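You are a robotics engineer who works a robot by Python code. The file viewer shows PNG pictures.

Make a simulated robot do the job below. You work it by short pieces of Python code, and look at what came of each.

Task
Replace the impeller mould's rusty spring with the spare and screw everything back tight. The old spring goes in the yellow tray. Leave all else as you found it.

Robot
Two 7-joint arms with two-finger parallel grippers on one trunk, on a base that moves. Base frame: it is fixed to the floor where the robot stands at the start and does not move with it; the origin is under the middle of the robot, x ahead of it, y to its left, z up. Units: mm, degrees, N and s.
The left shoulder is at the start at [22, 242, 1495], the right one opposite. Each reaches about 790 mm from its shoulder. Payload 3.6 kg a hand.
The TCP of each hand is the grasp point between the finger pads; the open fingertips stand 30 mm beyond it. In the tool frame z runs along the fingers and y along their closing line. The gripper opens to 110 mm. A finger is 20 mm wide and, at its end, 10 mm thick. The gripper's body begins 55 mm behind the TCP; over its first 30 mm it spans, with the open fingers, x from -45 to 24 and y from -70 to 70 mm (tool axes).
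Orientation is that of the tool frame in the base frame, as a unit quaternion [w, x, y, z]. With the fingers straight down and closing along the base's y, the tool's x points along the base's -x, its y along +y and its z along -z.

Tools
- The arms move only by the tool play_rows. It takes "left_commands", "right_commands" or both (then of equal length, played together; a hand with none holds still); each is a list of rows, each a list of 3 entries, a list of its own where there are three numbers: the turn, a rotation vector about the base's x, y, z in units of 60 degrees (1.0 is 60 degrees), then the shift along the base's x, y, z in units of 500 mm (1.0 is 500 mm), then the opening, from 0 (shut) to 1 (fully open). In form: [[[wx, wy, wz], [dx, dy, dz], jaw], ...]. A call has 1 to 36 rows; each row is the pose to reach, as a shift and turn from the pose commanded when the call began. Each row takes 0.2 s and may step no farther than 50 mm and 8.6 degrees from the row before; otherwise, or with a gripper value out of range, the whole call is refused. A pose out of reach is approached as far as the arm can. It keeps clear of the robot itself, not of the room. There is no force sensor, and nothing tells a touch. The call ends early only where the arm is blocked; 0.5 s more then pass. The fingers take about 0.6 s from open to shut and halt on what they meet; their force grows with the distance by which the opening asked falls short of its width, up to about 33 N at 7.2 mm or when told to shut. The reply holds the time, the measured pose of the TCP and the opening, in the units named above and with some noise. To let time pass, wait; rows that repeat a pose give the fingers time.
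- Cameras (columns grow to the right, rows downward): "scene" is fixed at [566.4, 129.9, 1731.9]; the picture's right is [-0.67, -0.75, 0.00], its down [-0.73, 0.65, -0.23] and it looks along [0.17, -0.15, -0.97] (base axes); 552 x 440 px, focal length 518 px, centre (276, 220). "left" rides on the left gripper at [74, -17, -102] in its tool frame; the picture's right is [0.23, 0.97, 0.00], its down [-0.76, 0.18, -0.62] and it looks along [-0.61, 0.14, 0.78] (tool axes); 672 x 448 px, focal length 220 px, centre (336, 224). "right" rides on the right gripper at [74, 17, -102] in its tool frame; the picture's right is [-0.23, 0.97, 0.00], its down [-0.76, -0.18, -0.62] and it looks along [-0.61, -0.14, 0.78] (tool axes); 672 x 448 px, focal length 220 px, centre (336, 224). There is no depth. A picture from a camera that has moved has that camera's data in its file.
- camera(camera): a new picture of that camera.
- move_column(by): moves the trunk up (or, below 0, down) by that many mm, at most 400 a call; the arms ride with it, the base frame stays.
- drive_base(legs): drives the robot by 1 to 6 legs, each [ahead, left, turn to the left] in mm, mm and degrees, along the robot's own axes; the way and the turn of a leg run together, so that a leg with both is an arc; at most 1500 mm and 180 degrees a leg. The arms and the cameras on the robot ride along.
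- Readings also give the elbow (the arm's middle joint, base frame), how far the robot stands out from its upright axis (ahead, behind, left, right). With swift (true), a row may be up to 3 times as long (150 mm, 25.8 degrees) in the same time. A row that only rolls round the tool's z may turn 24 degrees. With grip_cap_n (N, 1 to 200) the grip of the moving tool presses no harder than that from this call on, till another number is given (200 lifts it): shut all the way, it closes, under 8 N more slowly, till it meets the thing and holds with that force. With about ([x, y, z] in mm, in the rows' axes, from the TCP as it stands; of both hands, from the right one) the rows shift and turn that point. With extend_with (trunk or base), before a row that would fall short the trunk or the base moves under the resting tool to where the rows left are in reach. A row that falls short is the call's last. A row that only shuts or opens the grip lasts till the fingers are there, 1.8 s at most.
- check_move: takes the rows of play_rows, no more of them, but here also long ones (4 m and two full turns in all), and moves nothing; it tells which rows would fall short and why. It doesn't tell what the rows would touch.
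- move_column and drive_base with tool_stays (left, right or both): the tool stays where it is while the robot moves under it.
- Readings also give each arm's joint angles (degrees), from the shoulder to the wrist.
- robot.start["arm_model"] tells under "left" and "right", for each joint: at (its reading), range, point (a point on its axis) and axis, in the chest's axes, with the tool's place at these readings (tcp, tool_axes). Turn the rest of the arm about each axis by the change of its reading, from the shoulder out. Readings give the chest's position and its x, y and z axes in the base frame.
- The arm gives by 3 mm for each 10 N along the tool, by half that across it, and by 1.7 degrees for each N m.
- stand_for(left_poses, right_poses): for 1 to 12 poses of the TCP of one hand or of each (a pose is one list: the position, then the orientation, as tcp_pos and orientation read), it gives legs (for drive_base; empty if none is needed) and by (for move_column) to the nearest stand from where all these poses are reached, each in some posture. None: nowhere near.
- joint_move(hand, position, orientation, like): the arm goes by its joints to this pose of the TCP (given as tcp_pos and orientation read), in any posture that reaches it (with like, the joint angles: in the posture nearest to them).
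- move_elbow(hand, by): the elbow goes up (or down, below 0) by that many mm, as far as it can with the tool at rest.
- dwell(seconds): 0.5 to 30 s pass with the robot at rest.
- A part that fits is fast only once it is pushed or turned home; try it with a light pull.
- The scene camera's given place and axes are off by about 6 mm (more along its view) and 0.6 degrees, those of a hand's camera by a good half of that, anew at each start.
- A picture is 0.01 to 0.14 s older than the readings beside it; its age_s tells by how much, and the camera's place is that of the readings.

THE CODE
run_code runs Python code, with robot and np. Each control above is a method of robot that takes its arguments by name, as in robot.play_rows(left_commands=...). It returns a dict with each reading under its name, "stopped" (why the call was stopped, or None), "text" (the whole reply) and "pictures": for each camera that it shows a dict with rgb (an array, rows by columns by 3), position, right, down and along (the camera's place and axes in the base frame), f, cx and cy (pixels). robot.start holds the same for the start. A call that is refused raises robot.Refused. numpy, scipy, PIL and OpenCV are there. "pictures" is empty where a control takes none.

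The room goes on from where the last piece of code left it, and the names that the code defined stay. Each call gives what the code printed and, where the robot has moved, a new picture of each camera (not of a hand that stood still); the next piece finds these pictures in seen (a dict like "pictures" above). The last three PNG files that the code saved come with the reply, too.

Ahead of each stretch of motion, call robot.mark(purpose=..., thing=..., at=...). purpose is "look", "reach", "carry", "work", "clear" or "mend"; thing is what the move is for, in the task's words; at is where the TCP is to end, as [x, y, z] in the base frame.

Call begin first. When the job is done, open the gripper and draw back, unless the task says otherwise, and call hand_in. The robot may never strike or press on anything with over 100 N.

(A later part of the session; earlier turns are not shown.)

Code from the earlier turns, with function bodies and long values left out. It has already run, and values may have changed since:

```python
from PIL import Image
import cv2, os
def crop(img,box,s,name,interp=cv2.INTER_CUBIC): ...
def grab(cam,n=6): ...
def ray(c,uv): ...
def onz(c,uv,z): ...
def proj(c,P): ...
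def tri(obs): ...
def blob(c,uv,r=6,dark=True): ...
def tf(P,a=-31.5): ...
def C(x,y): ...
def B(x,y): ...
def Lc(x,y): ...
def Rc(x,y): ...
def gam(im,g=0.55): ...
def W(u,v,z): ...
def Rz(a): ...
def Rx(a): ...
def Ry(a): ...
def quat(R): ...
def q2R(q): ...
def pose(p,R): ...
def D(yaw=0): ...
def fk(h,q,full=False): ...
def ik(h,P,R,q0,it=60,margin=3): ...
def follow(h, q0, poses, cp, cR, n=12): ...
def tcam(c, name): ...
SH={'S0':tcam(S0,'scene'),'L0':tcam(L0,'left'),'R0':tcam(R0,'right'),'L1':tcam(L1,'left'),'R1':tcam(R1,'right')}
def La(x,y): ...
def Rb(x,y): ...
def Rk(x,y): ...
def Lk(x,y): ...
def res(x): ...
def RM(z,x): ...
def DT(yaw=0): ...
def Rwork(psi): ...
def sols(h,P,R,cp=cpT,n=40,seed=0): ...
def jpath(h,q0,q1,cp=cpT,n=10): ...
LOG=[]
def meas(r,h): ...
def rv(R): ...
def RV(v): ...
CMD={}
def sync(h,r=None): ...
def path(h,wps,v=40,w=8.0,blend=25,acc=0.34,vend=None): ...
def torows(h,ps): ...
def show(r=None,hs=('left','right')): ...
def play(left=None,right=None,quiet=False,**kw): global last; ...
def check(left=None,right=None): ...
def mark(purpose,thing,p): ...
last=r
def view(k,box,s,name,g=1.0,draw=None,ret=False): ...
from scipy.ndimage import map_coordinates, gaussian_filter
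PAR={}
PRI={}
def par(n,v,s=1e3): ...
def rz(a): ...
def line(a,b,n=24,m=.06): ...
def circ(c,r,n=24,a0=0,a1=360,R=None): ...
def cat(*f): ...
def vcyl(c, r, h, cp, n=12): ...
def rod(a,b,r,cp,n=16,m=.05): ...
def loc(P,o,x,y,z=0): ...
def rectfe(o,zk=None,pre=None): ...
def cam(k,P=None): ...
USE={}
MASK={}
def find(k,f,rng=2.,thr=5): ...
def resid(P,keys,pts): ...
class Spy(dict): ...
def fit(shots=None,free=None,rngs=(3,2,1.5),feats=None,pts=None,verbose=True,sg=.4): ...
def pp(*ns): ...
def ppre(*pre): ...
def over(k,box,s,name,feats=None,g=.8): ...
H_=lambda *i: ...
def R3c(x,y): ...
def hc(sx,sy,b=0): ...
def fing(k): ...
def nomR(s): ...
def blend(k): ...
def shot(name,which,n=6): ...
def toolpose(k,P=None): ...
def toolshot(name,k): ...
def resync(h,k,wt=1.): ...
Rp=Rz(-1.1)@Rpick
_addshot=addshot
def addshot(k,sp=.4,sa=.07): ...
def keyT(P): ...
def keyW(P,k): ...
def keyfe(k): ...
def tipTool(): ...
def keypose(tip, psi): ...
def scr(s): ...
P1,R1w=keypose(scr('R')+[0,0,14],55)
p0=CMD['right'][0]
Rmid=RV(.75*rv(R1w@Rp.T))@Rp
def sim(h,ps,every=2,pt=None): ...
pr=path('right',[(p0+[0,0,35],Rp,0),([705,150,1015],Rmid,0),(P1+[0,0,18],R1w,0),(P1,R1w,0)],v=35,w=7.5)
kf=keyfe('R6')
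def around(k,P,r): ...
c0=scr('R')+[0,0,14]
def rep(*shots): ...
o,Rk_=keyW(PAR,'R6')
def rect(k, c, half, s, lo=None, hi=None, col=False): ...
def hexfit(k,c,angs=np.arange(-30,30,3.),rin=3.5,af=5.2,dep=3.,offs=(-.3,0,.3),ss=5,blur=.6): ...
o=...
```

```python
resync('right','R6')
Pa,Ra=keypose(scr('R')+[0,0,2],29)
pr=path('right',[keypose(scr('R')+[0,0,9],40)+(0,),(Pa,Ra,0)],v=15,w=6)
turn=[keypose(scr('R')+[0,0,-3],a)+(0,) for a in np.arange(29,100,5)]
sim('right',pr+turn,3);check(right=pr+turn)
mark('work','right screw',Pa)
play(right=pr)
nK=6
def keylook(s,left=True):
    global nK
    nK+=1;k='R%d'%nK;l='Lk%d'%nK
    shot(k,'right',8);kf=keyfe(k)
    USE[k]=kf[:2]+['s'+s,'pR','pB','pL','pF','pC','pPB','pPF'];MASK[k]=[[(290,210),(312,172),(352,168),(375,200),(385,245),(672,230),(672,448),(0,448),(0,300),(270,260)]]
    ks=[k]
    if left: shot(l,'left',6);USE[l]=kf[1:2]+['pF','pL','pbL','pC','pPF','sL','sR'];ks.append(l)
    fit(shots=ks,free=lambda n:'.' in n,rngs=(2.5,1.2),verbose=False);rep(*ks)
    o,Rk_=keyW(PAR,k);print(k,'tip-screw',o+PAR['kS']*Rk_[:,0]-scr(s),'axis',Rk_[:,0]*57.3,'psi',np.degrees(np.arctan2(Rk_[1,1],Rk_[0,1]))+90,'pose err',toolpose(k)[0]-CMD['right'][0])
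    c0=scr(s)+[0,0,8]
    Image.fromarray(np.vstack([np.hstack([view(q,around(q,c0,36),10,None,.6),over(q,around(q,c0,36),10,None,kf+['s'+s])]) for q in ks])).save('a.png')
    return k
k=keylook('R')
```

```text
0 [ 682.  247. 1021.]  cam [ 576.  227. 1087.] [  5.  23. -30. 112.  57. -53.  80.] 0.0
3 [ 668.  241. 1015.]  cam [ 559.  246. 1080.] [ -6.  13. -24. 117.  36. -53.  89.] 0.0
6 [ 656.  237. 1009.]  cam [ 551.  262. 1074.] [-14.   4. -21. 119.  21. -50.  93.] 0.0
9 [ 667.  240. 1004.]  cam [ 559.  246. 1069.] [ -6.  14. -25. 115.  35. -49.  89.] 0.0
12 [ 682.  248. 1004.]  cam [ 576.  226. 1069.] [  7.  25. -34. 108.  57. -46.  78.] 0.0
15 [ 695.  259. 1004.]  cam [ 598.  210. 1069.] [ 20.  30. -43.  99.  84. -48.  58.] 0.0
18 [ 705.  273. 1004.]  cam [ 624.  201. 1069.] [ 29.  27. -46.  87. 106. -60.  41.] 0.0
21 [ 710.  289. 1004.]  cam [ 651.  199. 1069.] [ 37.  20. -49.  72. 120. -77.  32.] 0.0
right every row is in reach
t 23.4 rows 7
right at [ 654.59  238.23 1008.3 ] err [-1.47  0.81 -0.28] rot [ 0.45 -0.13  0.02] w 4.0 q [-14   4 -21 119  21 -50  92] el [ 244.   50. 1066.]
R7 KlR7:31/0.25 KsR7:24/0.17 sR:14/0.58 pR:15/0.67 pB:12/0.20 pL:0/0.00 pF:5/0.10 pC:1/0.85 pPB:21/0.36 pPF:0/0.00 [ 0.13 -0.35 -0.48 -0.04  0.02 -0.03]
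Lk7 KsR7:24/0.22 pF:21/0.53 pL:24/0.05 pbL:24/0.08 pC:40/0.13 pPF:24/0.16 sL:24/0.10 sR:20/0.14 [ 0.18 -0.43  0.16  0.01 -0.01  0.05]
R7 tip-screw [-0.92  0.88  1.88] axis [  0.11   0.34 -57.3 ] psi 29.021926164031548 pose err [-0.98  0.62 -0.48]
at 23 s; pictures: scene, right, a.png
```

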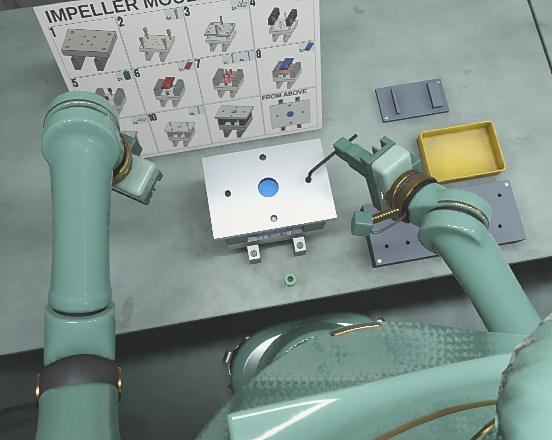

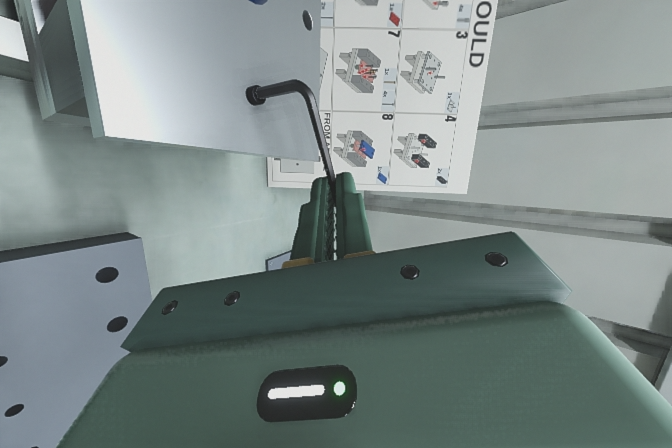

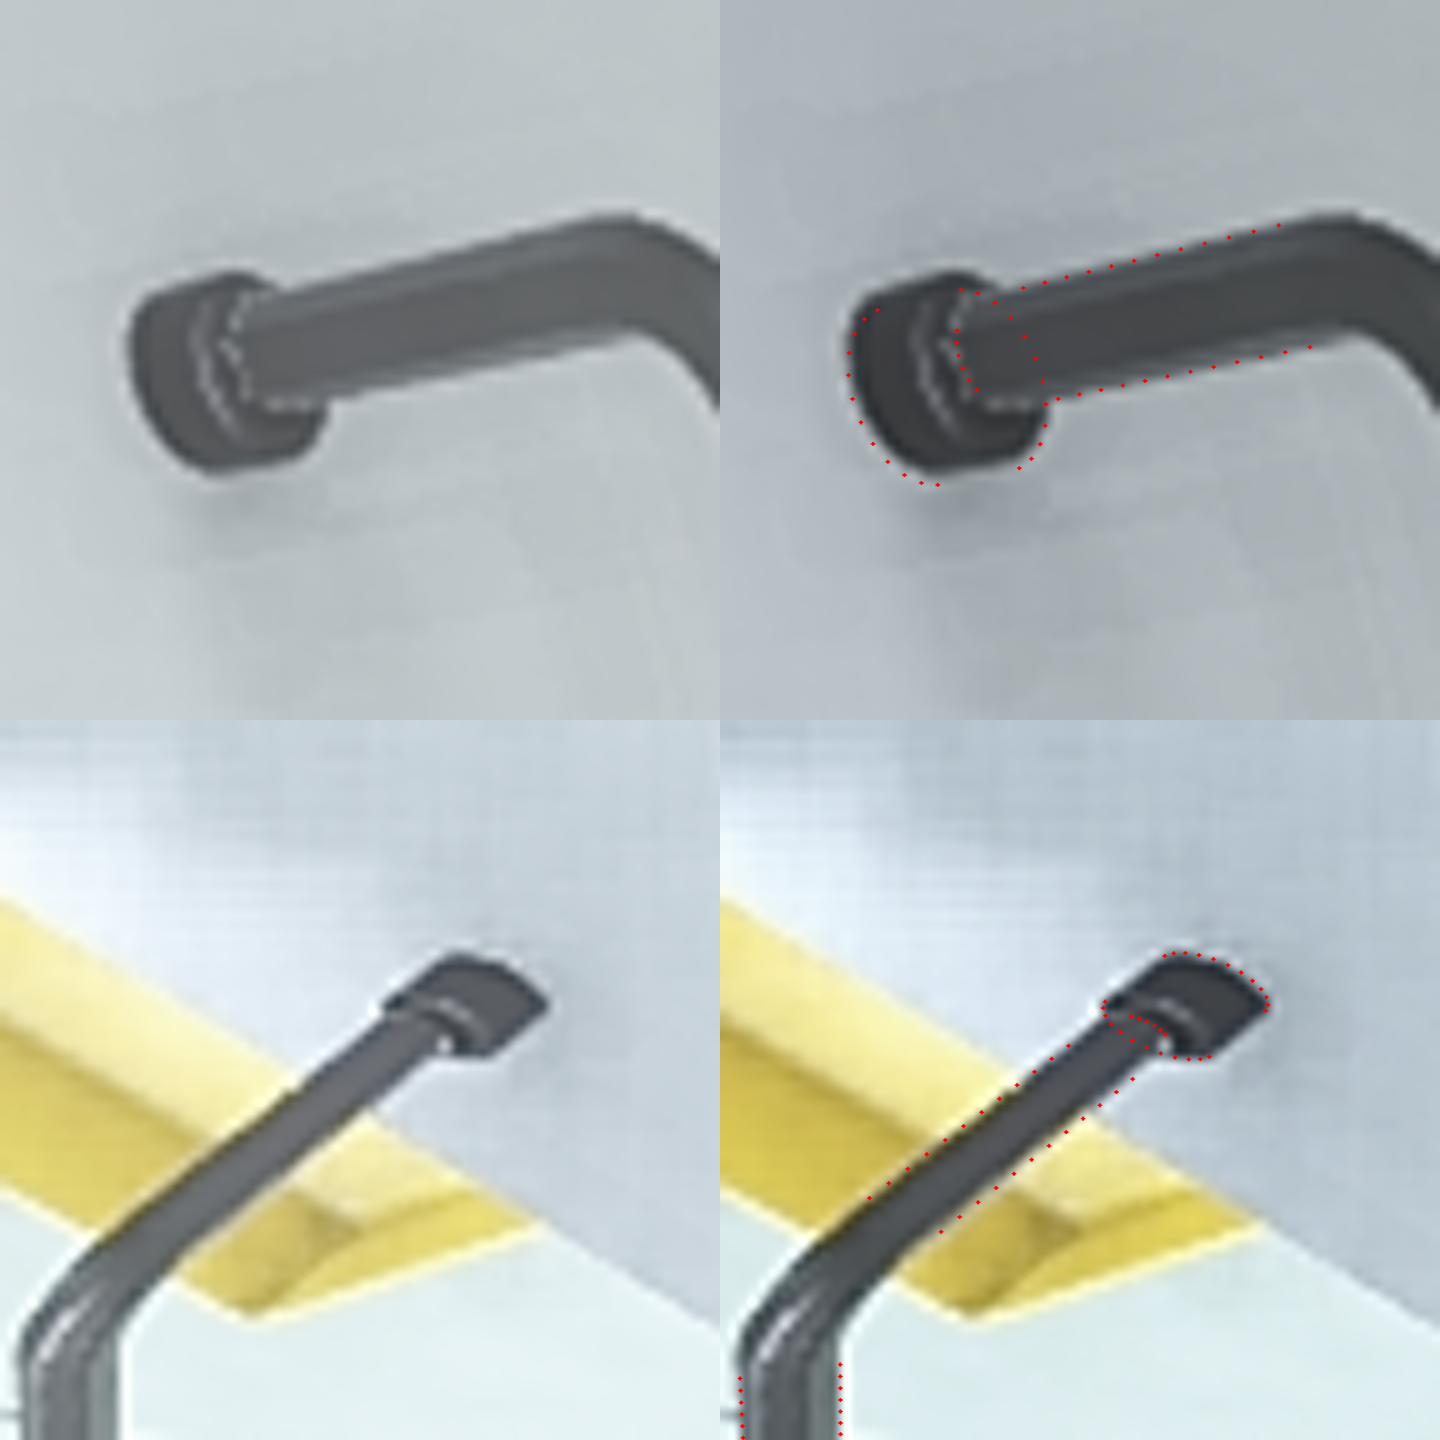

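```python
def addshot(k,sp=.7,sa=.12):_addshot(k,.7,.12)
for n in PAR:
    if '.' in n: PRI[n]=(0,.7 if int(n[-1])<3 else .12)
USE['R7']=['KlR7','KsR7','sR','pR','pbR','pB','pF','pPB','rL','rB','h6','h7']
fit(rngs=(3,2,1.2),verbose=False,sg=.25);rep('R6','R7','Lk7','L3')
ppre('K','k');ppre('p','sL','sR','sr','sh');ppre('right','left')
for k in('R6','R7'):
    o,Rk_=keyW(PAR,k);print('tip-screw',o+PAR['kS']*Rk_[:,0]-scr('R'),'axis',Rk_[:,0]*57.3,toolpose(k)[0]-SH[k]['cmd'][0])
for k in USE: 
    if k+'.0' in PAR:print(k,np.array([PAR.get('%s.%d'%(k,i),0) for i in range(6)]))
over('R7',(0,0,400,350),4,'a.png');
```

```text
R6 KlR6:31/0.17 KsR6:24/0.13 KtR6:6/0.08 sR:24/0.12 pR:19/0.06 pbR:22/0.04 pB:23/0.08 pC:24/0.11 pPB:24/0.09 pF:0/0.00 [ 0.24 -0.54 -0.31 -0.01  0.09  0.01]
R7 KlR7:31/0.21 KsR7:24/0.20 sR:20/0.20 pR:15/0.22 pbR:17/0.16 pB:12/0.17 pF:5/0.07 pPB:24/0.16 rL:15/0.09 rB:3/0.06 h6:16/0.19 h7:0/0.00 [ 0.28 -1.21 -0.53  0.01  0.05 -0.04]
Lk7 KsR7:24/0.20 pF:21/0.45 pL:24/0.07 pbL:24/0.05 pC:40/0.12 pPF:24/0.18 sL:24/0.10 sR:21/0.09 [ 0.18 -0.33  0.75  0.04 -0.01  0.02]
L3 KlR6:31/0.51 KsR6:24/0.13 KtR6:6/0.04 pF:21/0.28 pL:24/0.11 pbL:24/0.03 pR:22/0.13 pC:40/0.15 pPF:24/0.06 sL:24/0.10 sR:24/0.11 g:39/0.17 [ 0.12 -0.21  0.64  0.01 -0.04 -0.03]
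ku=795.20(0.40) kv=7.82(0.33) kz=819.41(0.46) ka=-1.09(0.12) kL=92.14(0.36) kS=33.00(0.12) kr=2.66(0.01) Kx=61.48(0.12) Ky=0.23(0.09) Kz=25.45(0.30) Ka=0.47(0.26) Kb=-0.01(0.20) Kc=-0.03(0.14)
pu=646.97(0.25) pv=364.99(0.24) pz=955.49(0.32) pa=-1.00(0.04) pA=65.71(0.07) pB=94.90(0.09) pr=15.89(0.03) ppost=50.05(0.06) ppr=5.37(0.03) pth=13.82(0.08) sRu=645.91(0.25) sRv=302.03(0.23) sLu=648.16(0.27) sLv=427.91(0.27) sr=4.56(0.03) sh=5.84(0.07)
left0=0.45(0.18) left1=-1.71(0.21) left2=-5.66(0.28) left3=-0.13(0.06) left4=0.06(0.06) left5=0.03(0.03) right0=0.00(0.15) right1=0.61(0.18) right2=2.19(0.25) right3=-0.09(0.05) right4=0.25(0.05) right5=0.23(0.03)
tip-screw [ 0.77 -0.98 14.43] axis [ -0.35  -0.82 -57.29] [ 0.85 -0.29 -0.06]
tip-screw [-1.01  0.11  1.84] axis [ -0.03   0.45 -57.3 ] [-0.87 -0.2  -0.61]
L0 [-0.75 -0.34  0.25  0.02 -0.07  0.04]
R0 [-0.03  0.02 -0.13  0.04  0.02 -0.02]
L1 [ 0.28  0.64  0.6  -0.03  0.06 -0.06]
R1 [ 0.05  0.27  0.13  0.   -0.03 -0.05]
L2 [-0.06  0.2   0.73 -0.09 -0.03  0.02]
R2 [-0.53  0.71 -0.46  0.09 -0.03  0.06]
R3 [ 0.88  0.81 -0.18  0.05  0.   -0.  ]
R4 [-0.1  -0.13 -0.66 -0.    0.09  0.02]
R5 [-0.54  0.23 -0.75  0.02  0.09  0.01]
R6 [ 0.24 -0.54 -0.31 -0.01  0.09  0.01]
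L3 [ 0.12 -0.21  0.64  0.01 -0.04 -0.03]
R7 [ 0.28 -1.21 -0.53  0.01  0.05 -0.04]
Lk7 [ 0.18 -0.33  0.75  0.04 -0.01  0.02]
at 23 s; pictures: a.png
```

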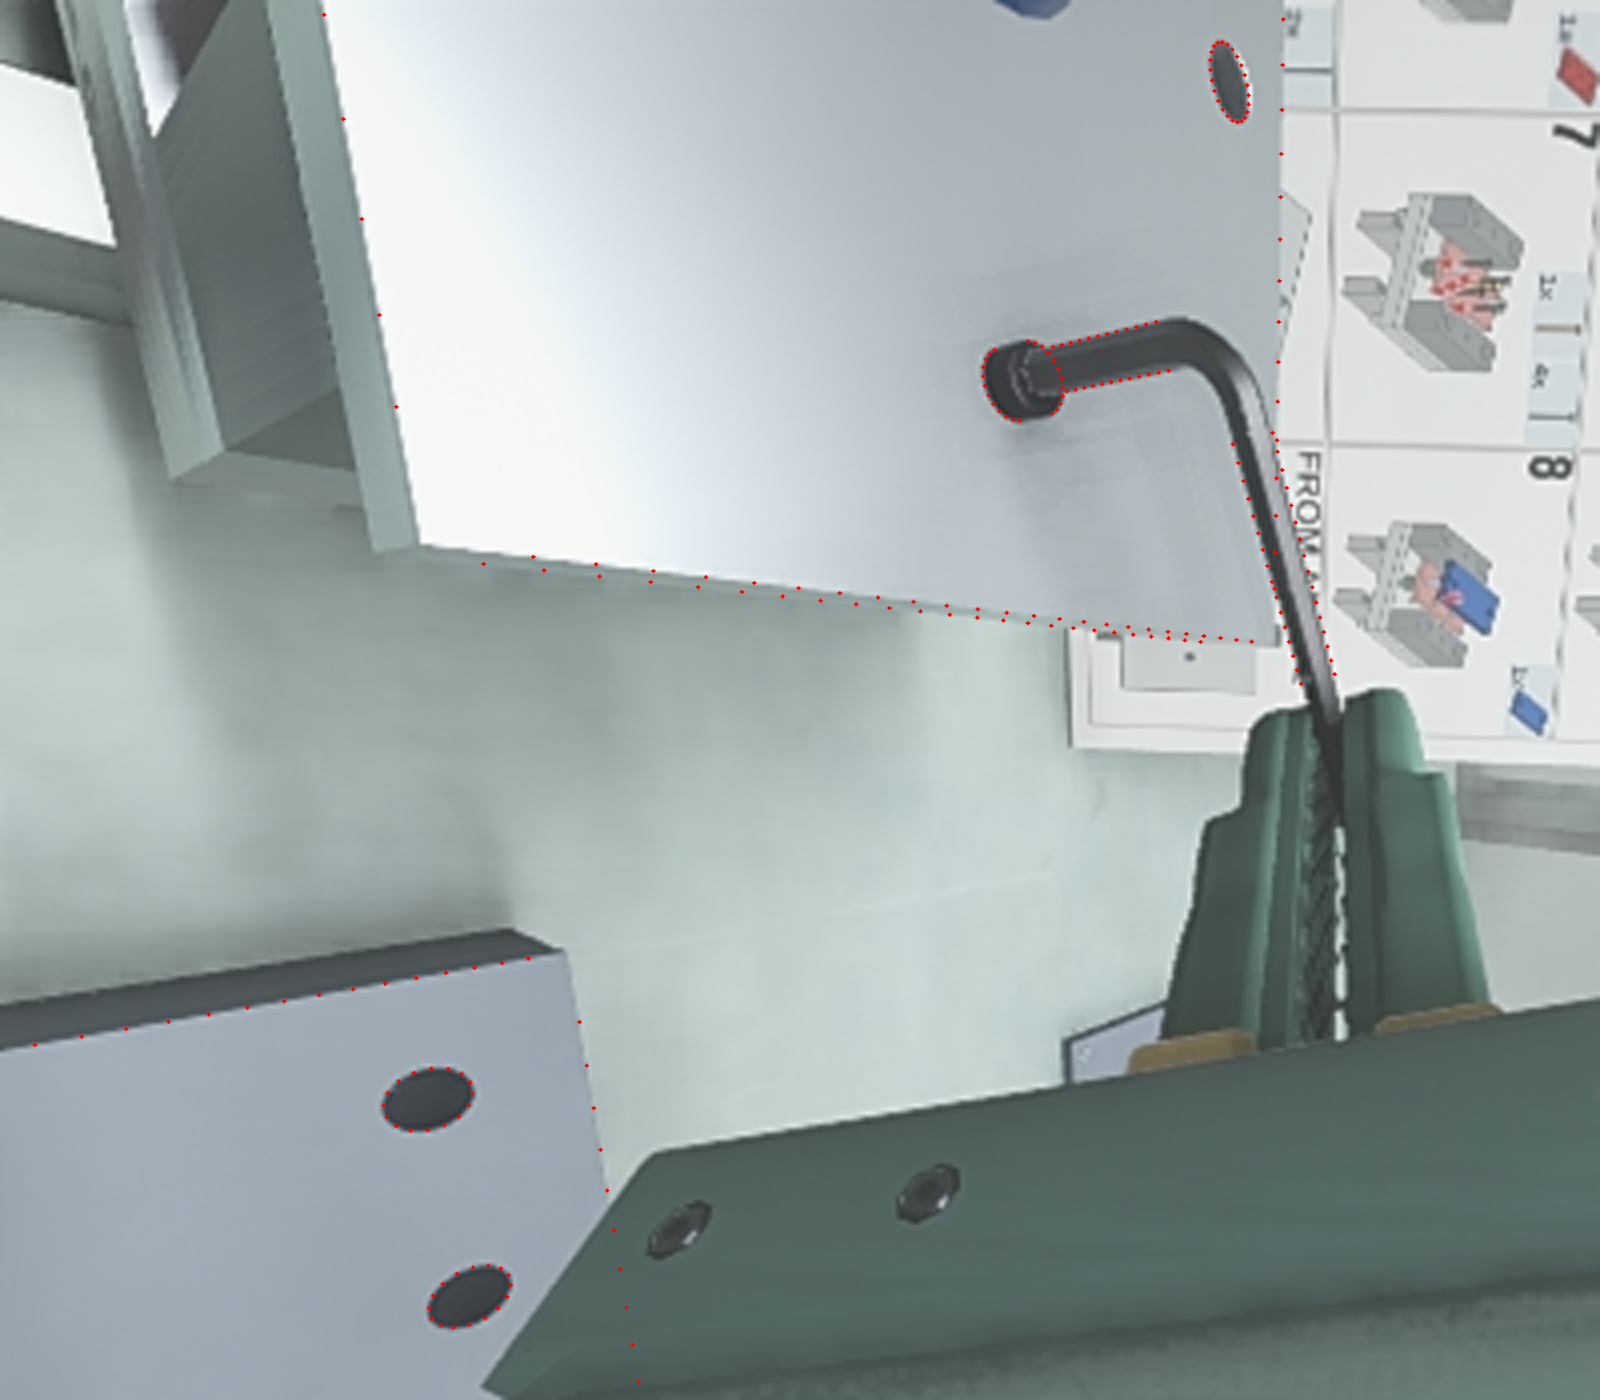

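```python
def keylook(s,left=True,freeK=False):
    global nK
    nK+=1;k='R%d'%nK;l='Lk%d'%nK
    shot(k,'right',8);kf=keyfe(k)
    USE[k]=kf[:2]+['s'+s,'pR','pB','pF','pPB']+(['rL','h6'] if s=='R' else ['pL','pC','pPF']);MASK[k]=[[(290,210),(312,172),(352,168),(375,200),(385,245),(672,230),(672,448),(0,448),(120,345),(160,285),(270,260)]]
    ks=[k]
    if left: shot(l,'left',6);USE[l]=kf[1:2]+['pF','pL','pbL','pC','pPF','sL','sR'];ks.append(l)
    fit(shots=ks,free=lambda n:'.' in n or(freeK and n[0]=='K'),rngs=(3,2,1.2),verbose=False,sg=.25);rep(*ks)
    o,Rk_=keyW(PAR,k);print(k,'tip-screw',o+PAR['kS']*Rk_[:,0]-scr(s),'axis',Rk_[:,0]*57.3,'psi %.1f'%(np.degrees(np.arctan2(Rk_[1,1],Rk_[0,1]))+90),'pose err',toolpose(k)[0]-CMD['right'][0],rv(toolpose(k)[1]@CMD['right'][1].T))
    c0=scr(s)+[0,0,10]
    Image.fromarray(np.vstack([np.hstack([view(q,around(q,c0,40),8,None,.6),over(q,around(q,c0,40),8,None,kf+['s'+s])]) for q in ks])).save('a.png')
    return k
resync('right','R7')
play(right=[keypose(scr('R')+[0,0,z],29)+(0,) for z in(1.3,.7,0,-.9)])
k=keylook('R')
```

```text
t 24.7 rows 4
right at [ 656.99  238.52 1008.2 ] err [0.75 1.06 2.46] rot [0.13 0.17 0.01] w 4.0 q [-14   3 -21 118  21 -50  92] el [ 243.   55. 1067.]
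R8 KlR8:30/0.21 KsR8:24/0.19 sR:19/0.17 pR:20/0.27 pB:12/0.23 pF:5/0.09 pPB:24/0.20 rL:15/0.07 h6:16/0.17 [ 0.1  -0.91 -1.15 -0.03 -0.06  0.01]
Lk8 KsR8:24/0.18 pF:21/0.39 pL:24/0.09 pbL:24/0.05 pC:40/0.14 pPF:24/0.09 sL:24/0.11 sR:21/0.11 [ 0.25 -0.28  0.76  0.03  0.02  0.  ]
R8 tip-screw [0.1  1.36 0.46] axis [ -0.13  -0.   -57.3 ] psi 28.9 pose err [0.13 1.35 1.34] [-0.    0.13 -0.05]
at 25 s; pictures: scene, a.png
```

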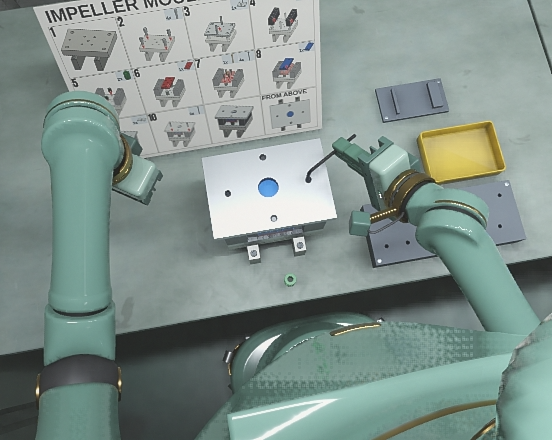

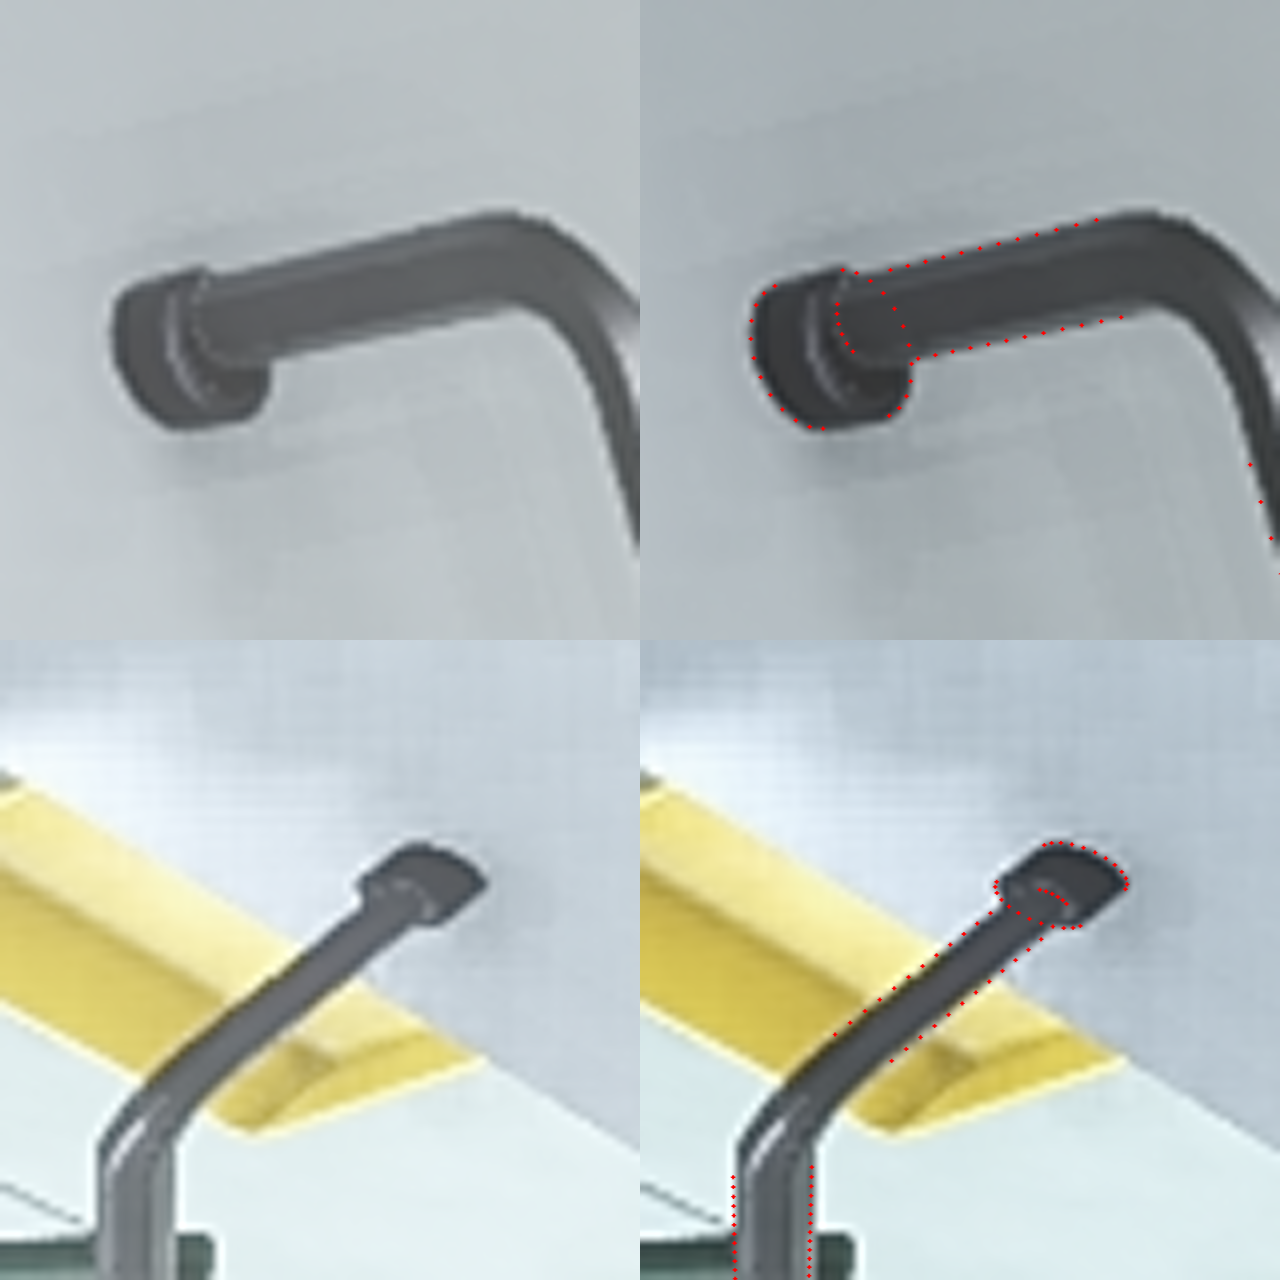

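```python
for t_,c_,r_ in LOG[-3:]:print(t_,r_['right_joint angles'],r_['chest position'],tf(r_['right_tcp_pos']))
def nudge(h,d,n=2,rot=None,jaw=None,hold=0):
    p,R,j=CMD[h];d=np.array(d,float);rot=np.zeros(3) if rot is None else np.array(rot,float)
    return [(p+d*(i+1)/n,RV(rot*(i+1)/n)@R,j if jaw is None else jaw) for i in range(n)]+[(p+d,RV(rot)@R,j if jaw is None else jaw)]*hold
play(right=nudge('right',[-.1,-1.4,0],2))
print(last['right_joint angles'],last['chest position'])
k=keylook('R')
```

```text
21.6 [6.7, 23.4, -30.5, 110.7, 59.5, -53.2, 78.4] [397.3, 113.1, 1373.7] [ 684.68  248.45 1021.4 ]
23.4 [-14.0, 3.6, -20.8, 118.7, 21.3, -49.7, 91.6] [397.4, 113.4, 1373.7] [ 654.59  238.23 1008.3 ]
24.7 [-13.8, 3.1, -20.9, 118.4, 20.8, -50.1, 91.5] [397.4, 113.1, 1373.7] [ 656.99  238.52 1008.2 ]
t 25.4 rows 2
right at [ 657.03  237.49 1005.3 ] err [ 0.89  1.43 -0.44] rot [0.13 0.17 0.01] w 4.0 q [-14   4 -21 118  21 -50  91] el [ 243.   51. 1068.]
[-13.9, 3.5, -20.7, 118.2, 21.1, -49.7, 91.4] [397.4, 113.2, 1373.6]
R9 KlR9:30/0.32 KsR9:23/0.26 sR:20/0.19 pR:16/0.13 pB:12/0.20 pF:4/0.06 pPB:24/0.20 rL:15/0.09 h6:16/0.15 [-0.29 -0.83 -0.2   0.04  0.01 -0.03]
Lk9 KsR9:24/0.19 pF:21/0.35 pL:24/0.07 pbL:24/0.04 pC:40/0.13 pPF:24/0.15 sL:24/0.08 sR:23/0.14 [ 0.4   0.12  1.07 -0.06  0.01  0.02]
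R9 tip-screw [ 0.01 -0.35 -1.13] axis [ -0.17   0.09 -57.3 ] psi 29.0 pose err [ 0.19  0.97 -0.35] [ 0.09  0.17 -0.05]
at 25 s; pictures: scene, a.png
```

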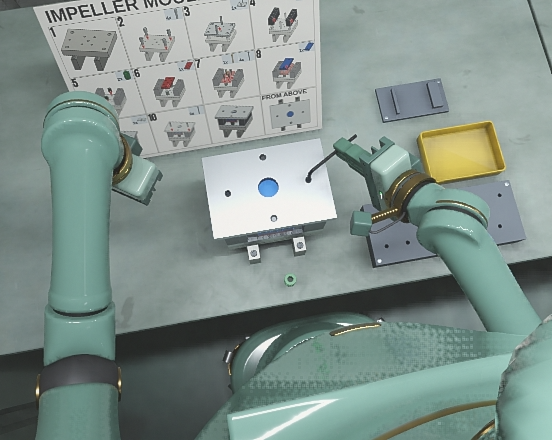

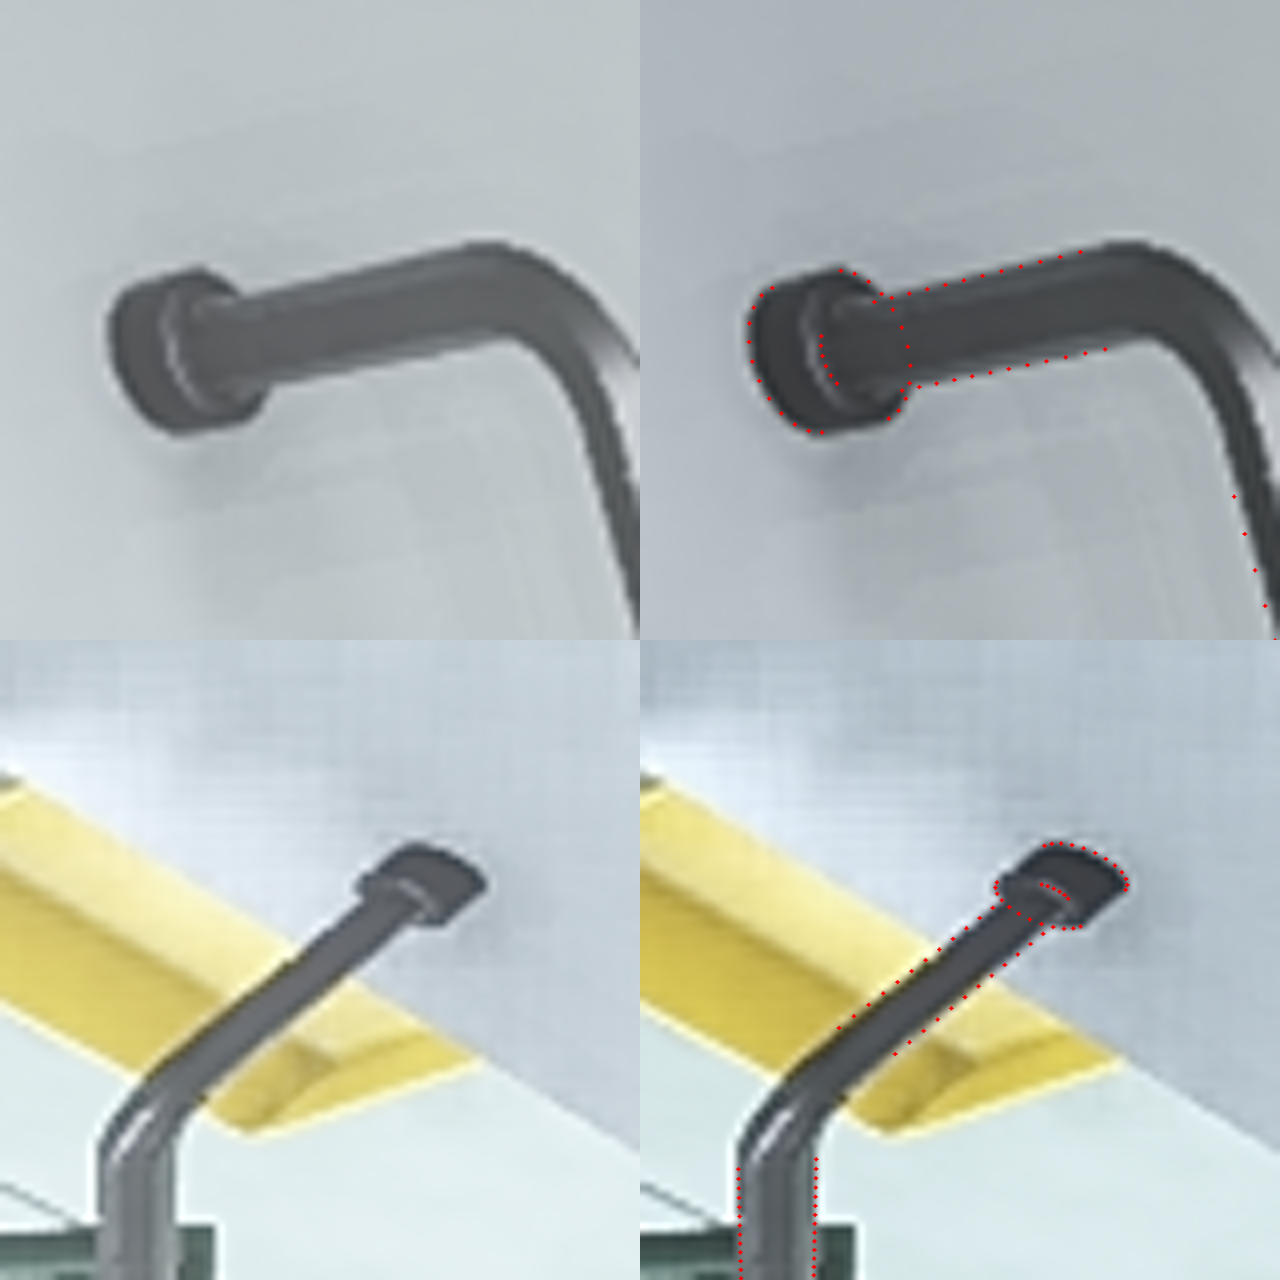

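```python
play(right=nudge('right',[0,.2,-2.9],3))
k=keylook('R',freeK=False)
```

```text
t 26.2 rows 3
right at [ 656.3   237.16 1004.1 ] err [0.16 0.9  1.26] rot [0.13 0.17 0.01] w 4.0 q [-14   4 -21 118  21 -49  91] el [ 246.   53. 1067.]
R10 KlR10:31/0.31 KsR10:23/0.25 sR:20/0.19 pR:15/0.16 pB:13/0.15 pF:4/0.09 pPB:24/0.17 rL:15/0.07 h6:16/0.16 [ 0.39 -0.35 -0.42 -0.08  0.01 -0.03]
Lk10 KsR10:22/0.16 pF:21/0.33 pL:24/0.10 pbL:24/0.03 pC:40/0.15 pPF:24/0.08 sL:24/0.09 sR:21/0.10 [ 0.52 -0.01  0.94 -0.02  0.05  0.02]
R10 tip-screw [ 0.18 -0.27 -3.29] axis [ -0.16   0.01 -57.3 ] psi 29.0 pose err [0.37 0.91 0.47] [ 0.01  0.16 -0.04]
at 26 s; pictures: scene, a.png
```

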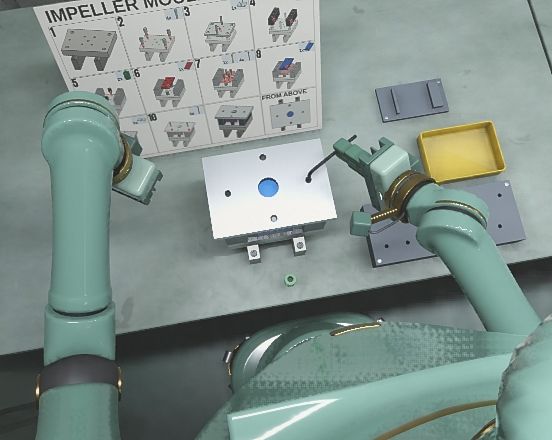

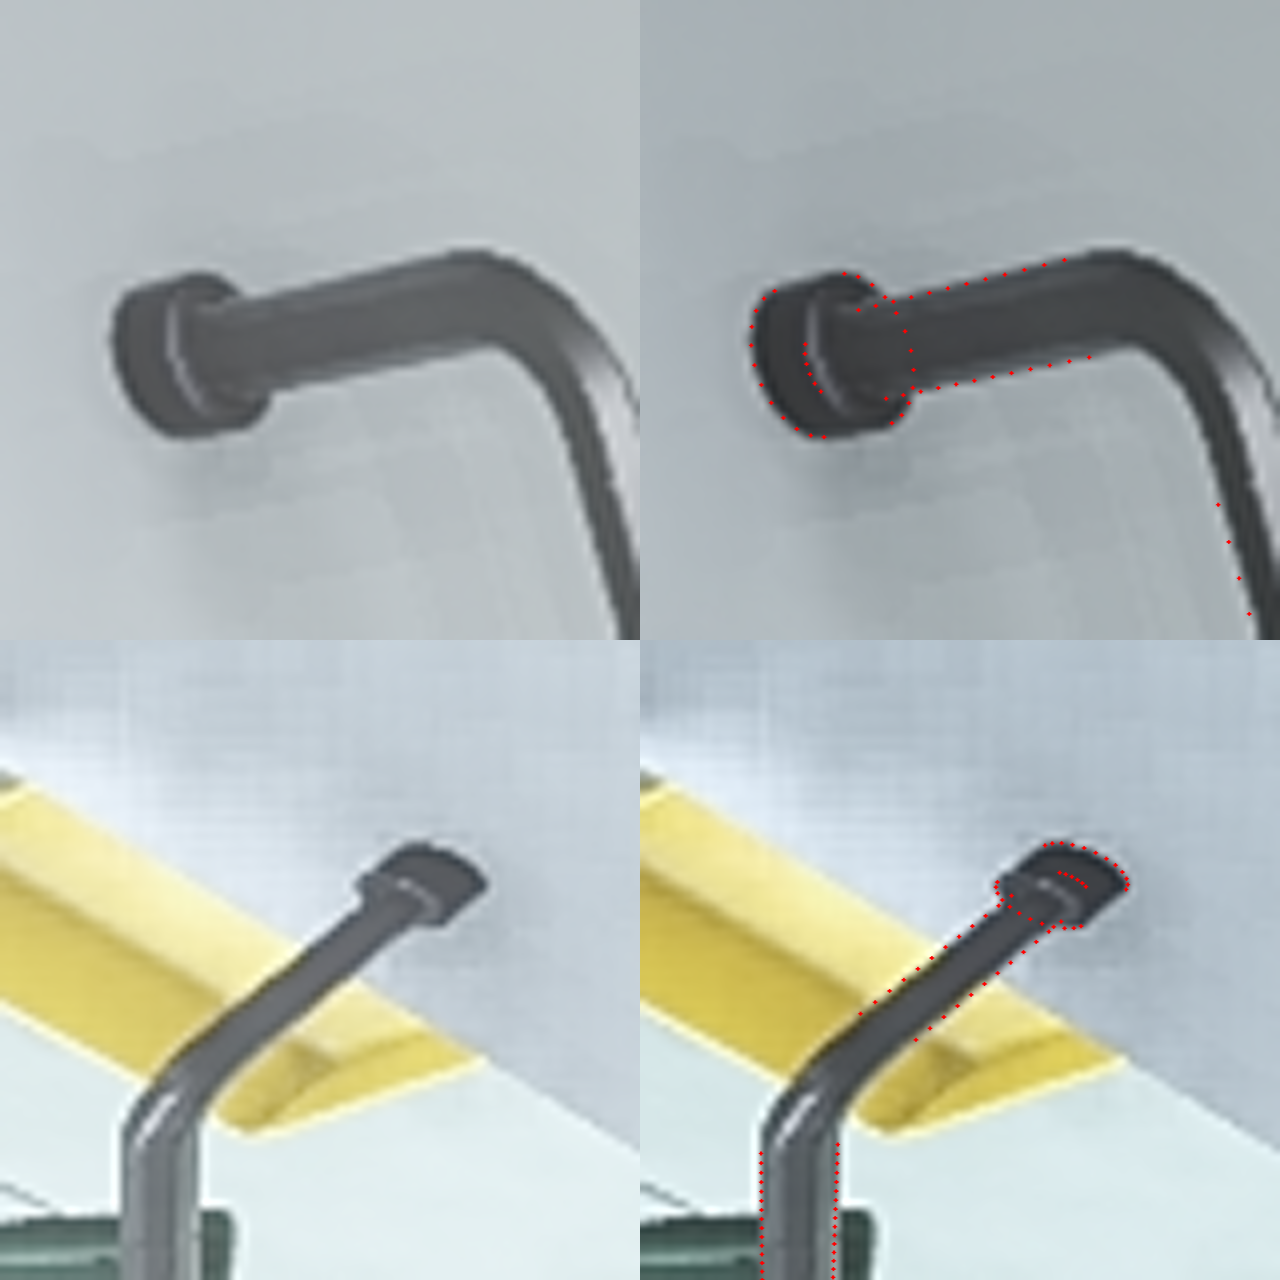

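```python
def swing(s,a0,a1,step=3.,dz=0):
    # turn the commanded pose about the screw's axis, keeping the present offset
    p0,R0=keypose(scr(s),a0);n=max(1,int(np.ceil(abs(a1-a0)/step)));pc,Rc,j=CMD['right'];out=[]
    for i in range(1,n+1):
        a=a0+(a1-a0)*i/n;p,R=keypose(scr(s),a)
        out.append((pc+p-p0+[0,0,dz*i/n],Rz(a-a0)@Rc,0))
    return out
mark('work','right screw',keypose(scr('R')+[0,0,-3],89)[0])
play(right=swing('R',29,44))
k=keylook('R')
```

```text
t 27.6 rows 5
right at [ 672.73  242.31 1002.9 ] err [0.23 1.17 0.06] rot [ 0.39  0.11 -0.13] w 4.0 q [ -3  17 -26 113  42 -48  85] el [ 302.  -19. 1069.]
R11 KlR11:31/0.34 KsR11:23/0.29 sR:20/0.16 pR:17/0.07 pB:18/0.11 pF:2/0.23 pPB:24/0.16 rL:8/0.16 h6:16/0.32 [-0.46 -0.54 -0.57 -0.03 -0.05 -0.  ]
Lk11 KsR11:22/0.13 pF:21/0.29 pL:24/0.15 pbL:24/0.03 pC:40/0.19 pPF:24/0.13 sL:24/0.15 sR:21/0.11 [ 0.7  -0.06  0.89 -0.04  0.01 -0.04]
R11 tip-screw [-0.18 -0.34 -3.38] axis [ -0.12   0.29 -57.3 ] psi 43.8 pose err [-0.22  0.53  0.05] [ 0.29  0.12 -0.23]
at 28 s; pictures: scene, right, a.png
```

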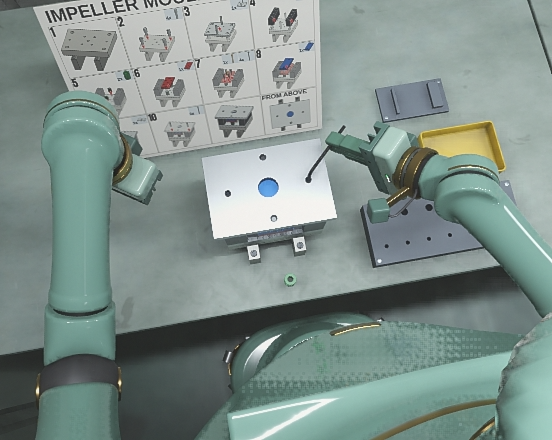

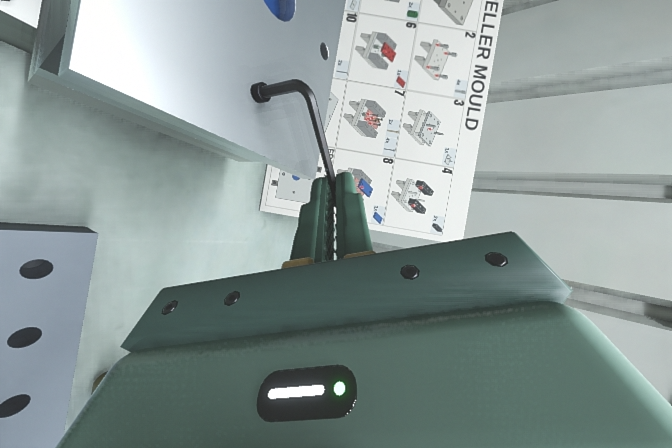

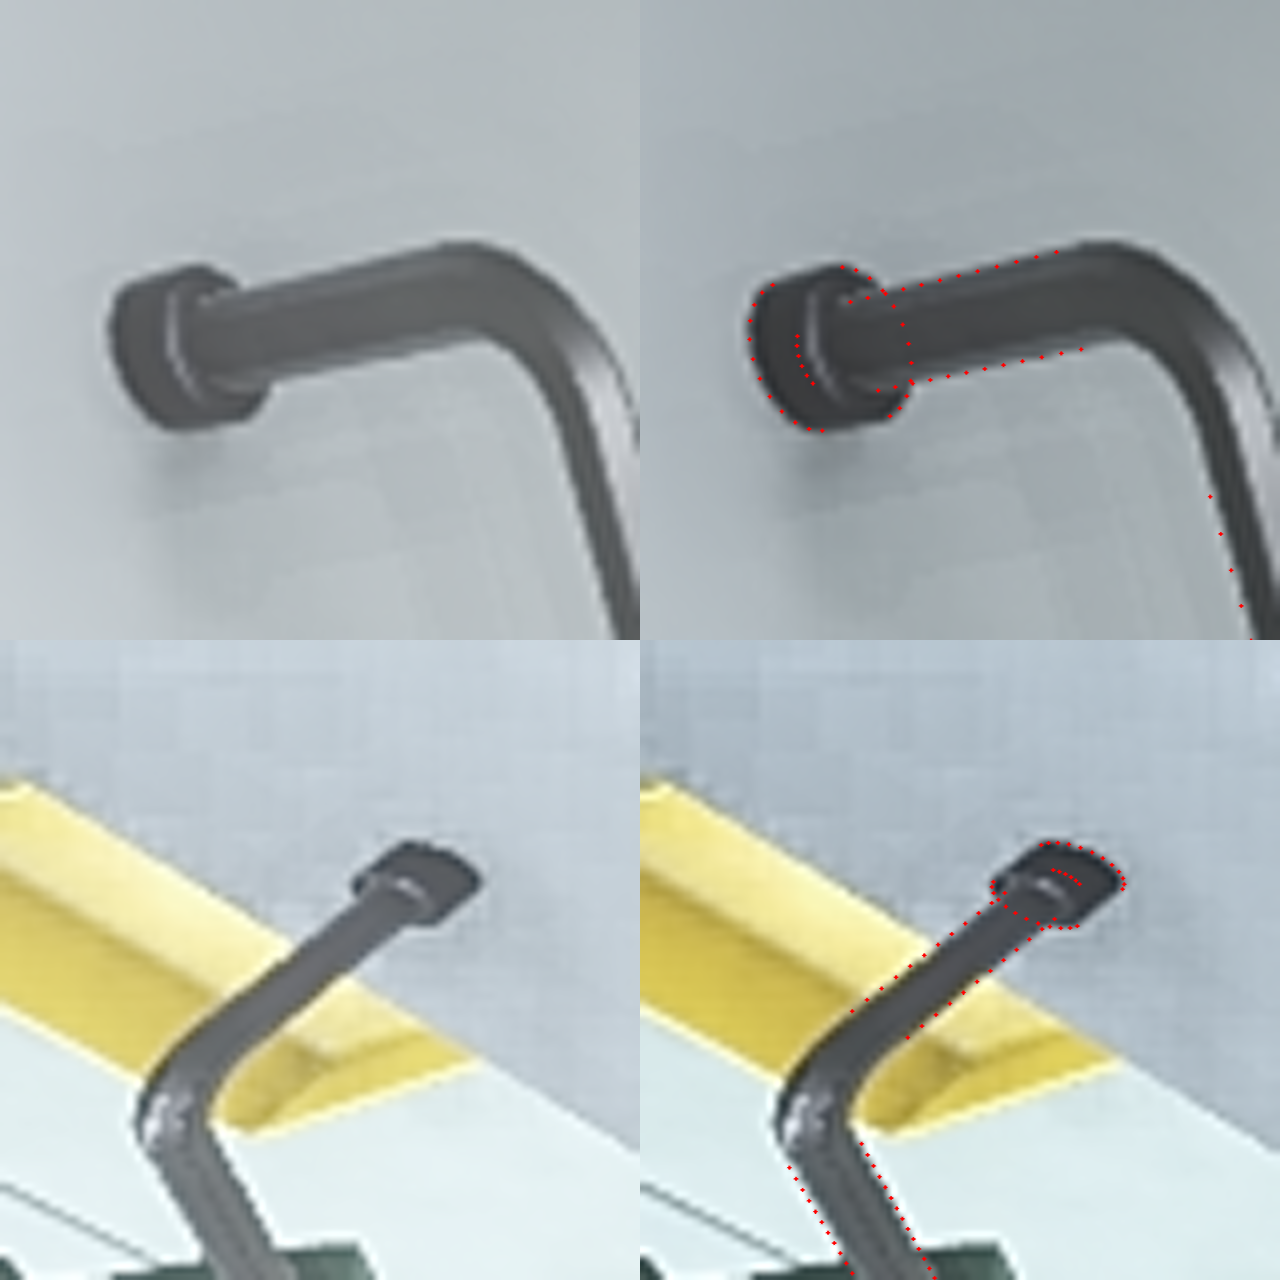

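```python
play(right=swing('R',44,64))
k=keylook('R')
```

```text
t 29.3 rows 7
right at [ 691.86  256.26 1003.1 ] err [0.55 2.39 0.26] rot [ 0.06  0.18 -0.07] w 4.0 q [ 15  28 -38 102  75 -47  64] el [ 387.  -67. 1102.]
R12 KlR12:31/0.19 KsR12:24/0.25 sR:20/0.22 pR:20/0.10 pB:21/0.10 pF:0/0.00 pPB:24/0.14 rL:1/0.08 h6:0/0.00 [-0.08 -0.87 -0.35  0.05 -0.09 -0.06]
Lk12 KsR12:24/0.31 pF:21/0.36 pL:24/0.08 pbL:24/0.05 pC:40/0.17 pPF:24/0.12 sL:24/0.09 sR:22/0.13 [ 0.31  0.03  0.68  0.03 -0.   -0.  ]
R12 tip-screw [ 0.23  0.23 -3.15] axis [ -0.17   0.11 -57.3 ] psi 63.9 pose err [0.41 1.3  0.42] [ 0.11  0.17 -0.06]
at 29 s; pictures: scene, right, a.png
```

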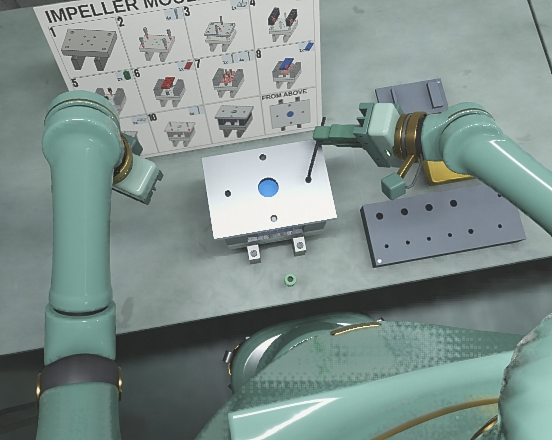

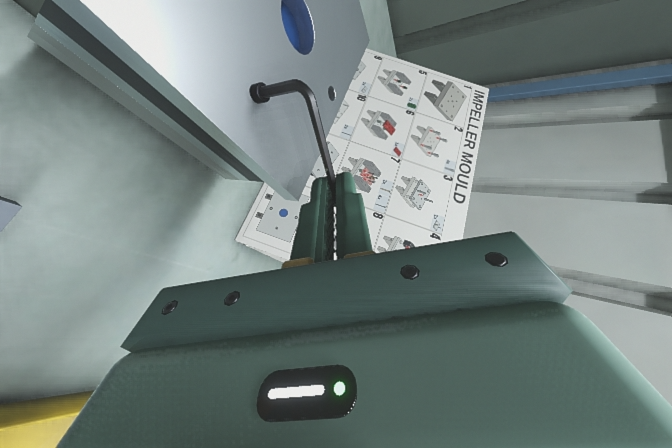

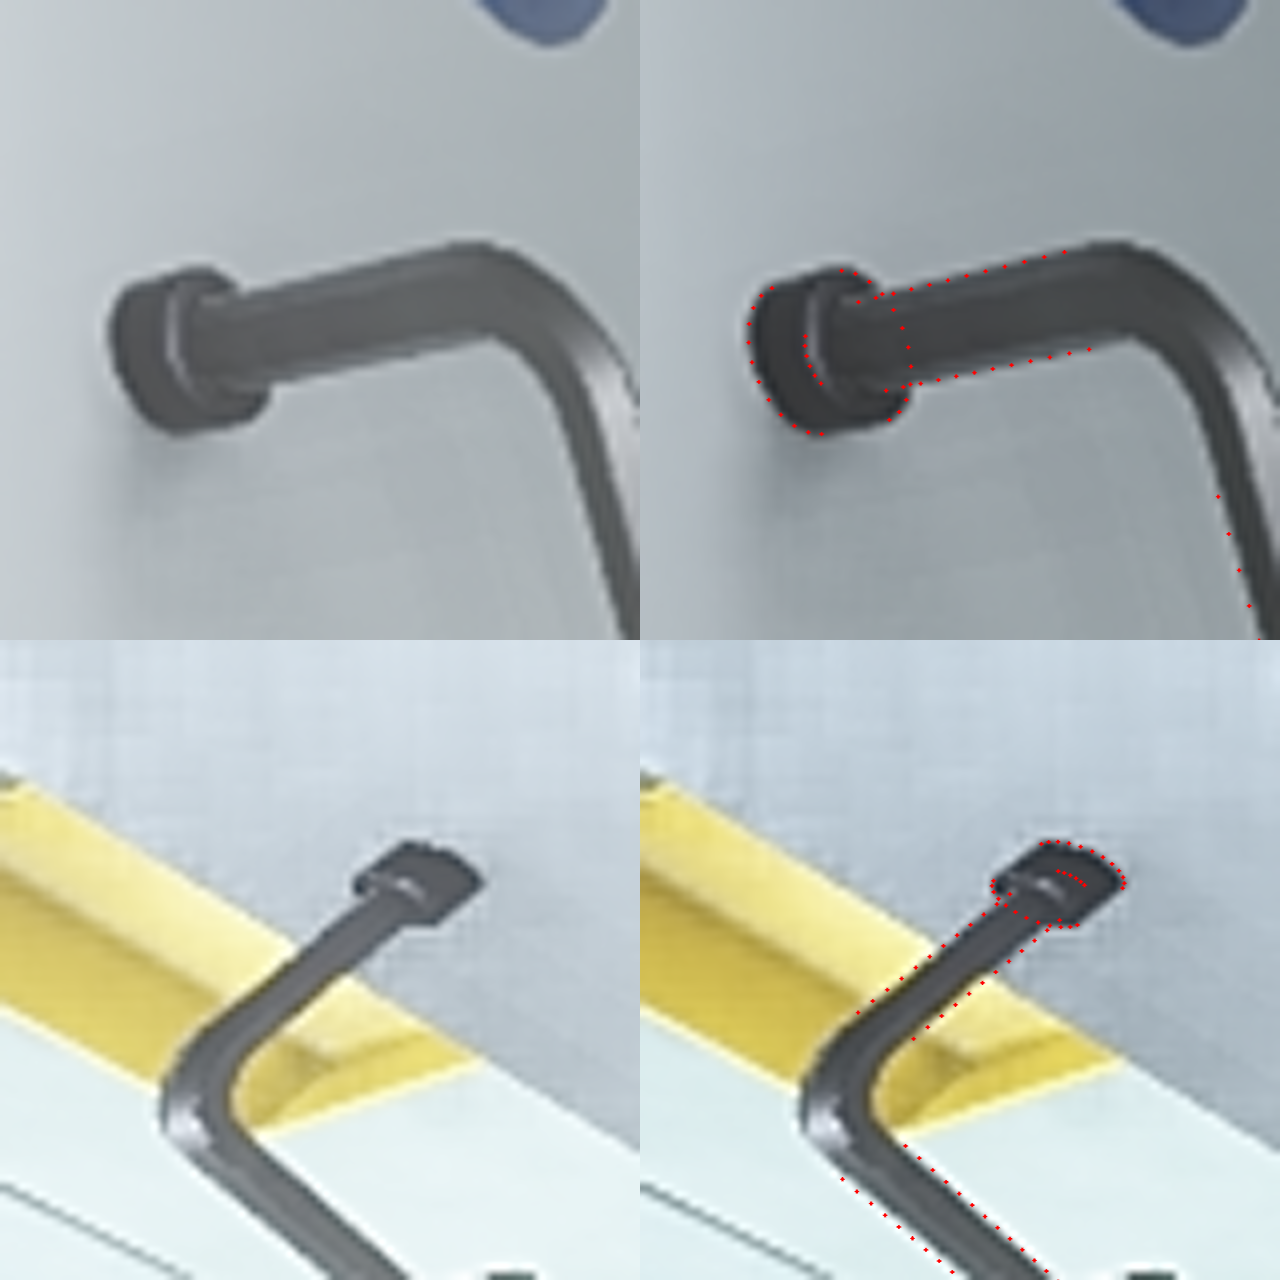

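```python
sw=swing('R',64,107,5.)
sim('right',sw,3);check(right=sw)
```

```text
0 [ 695.  258. 1003.]  cam [ 598.  209. 1068.] [ 18.  29. -40.  99.  84. -49.  57.] 0.0
3 [ 704.  271. 1003.]  cam [ 622.  200. 1068.] [ 27.  26. -44.  87. 104. -61.  42.] 0.0
6 [ 710.  287. 1003.]  cam [ 648.  198. 1068.] [ 35.  21. -47.  74. 117. -77.  33.] 0.0
8 [ 711.  298. 1003.]  cam [ 665.  199. 1068.] [ 41.  16. -49.  64. 124. -87.  28.] 0.0
right every row is in reach
at 29 s; pictures: scene
```

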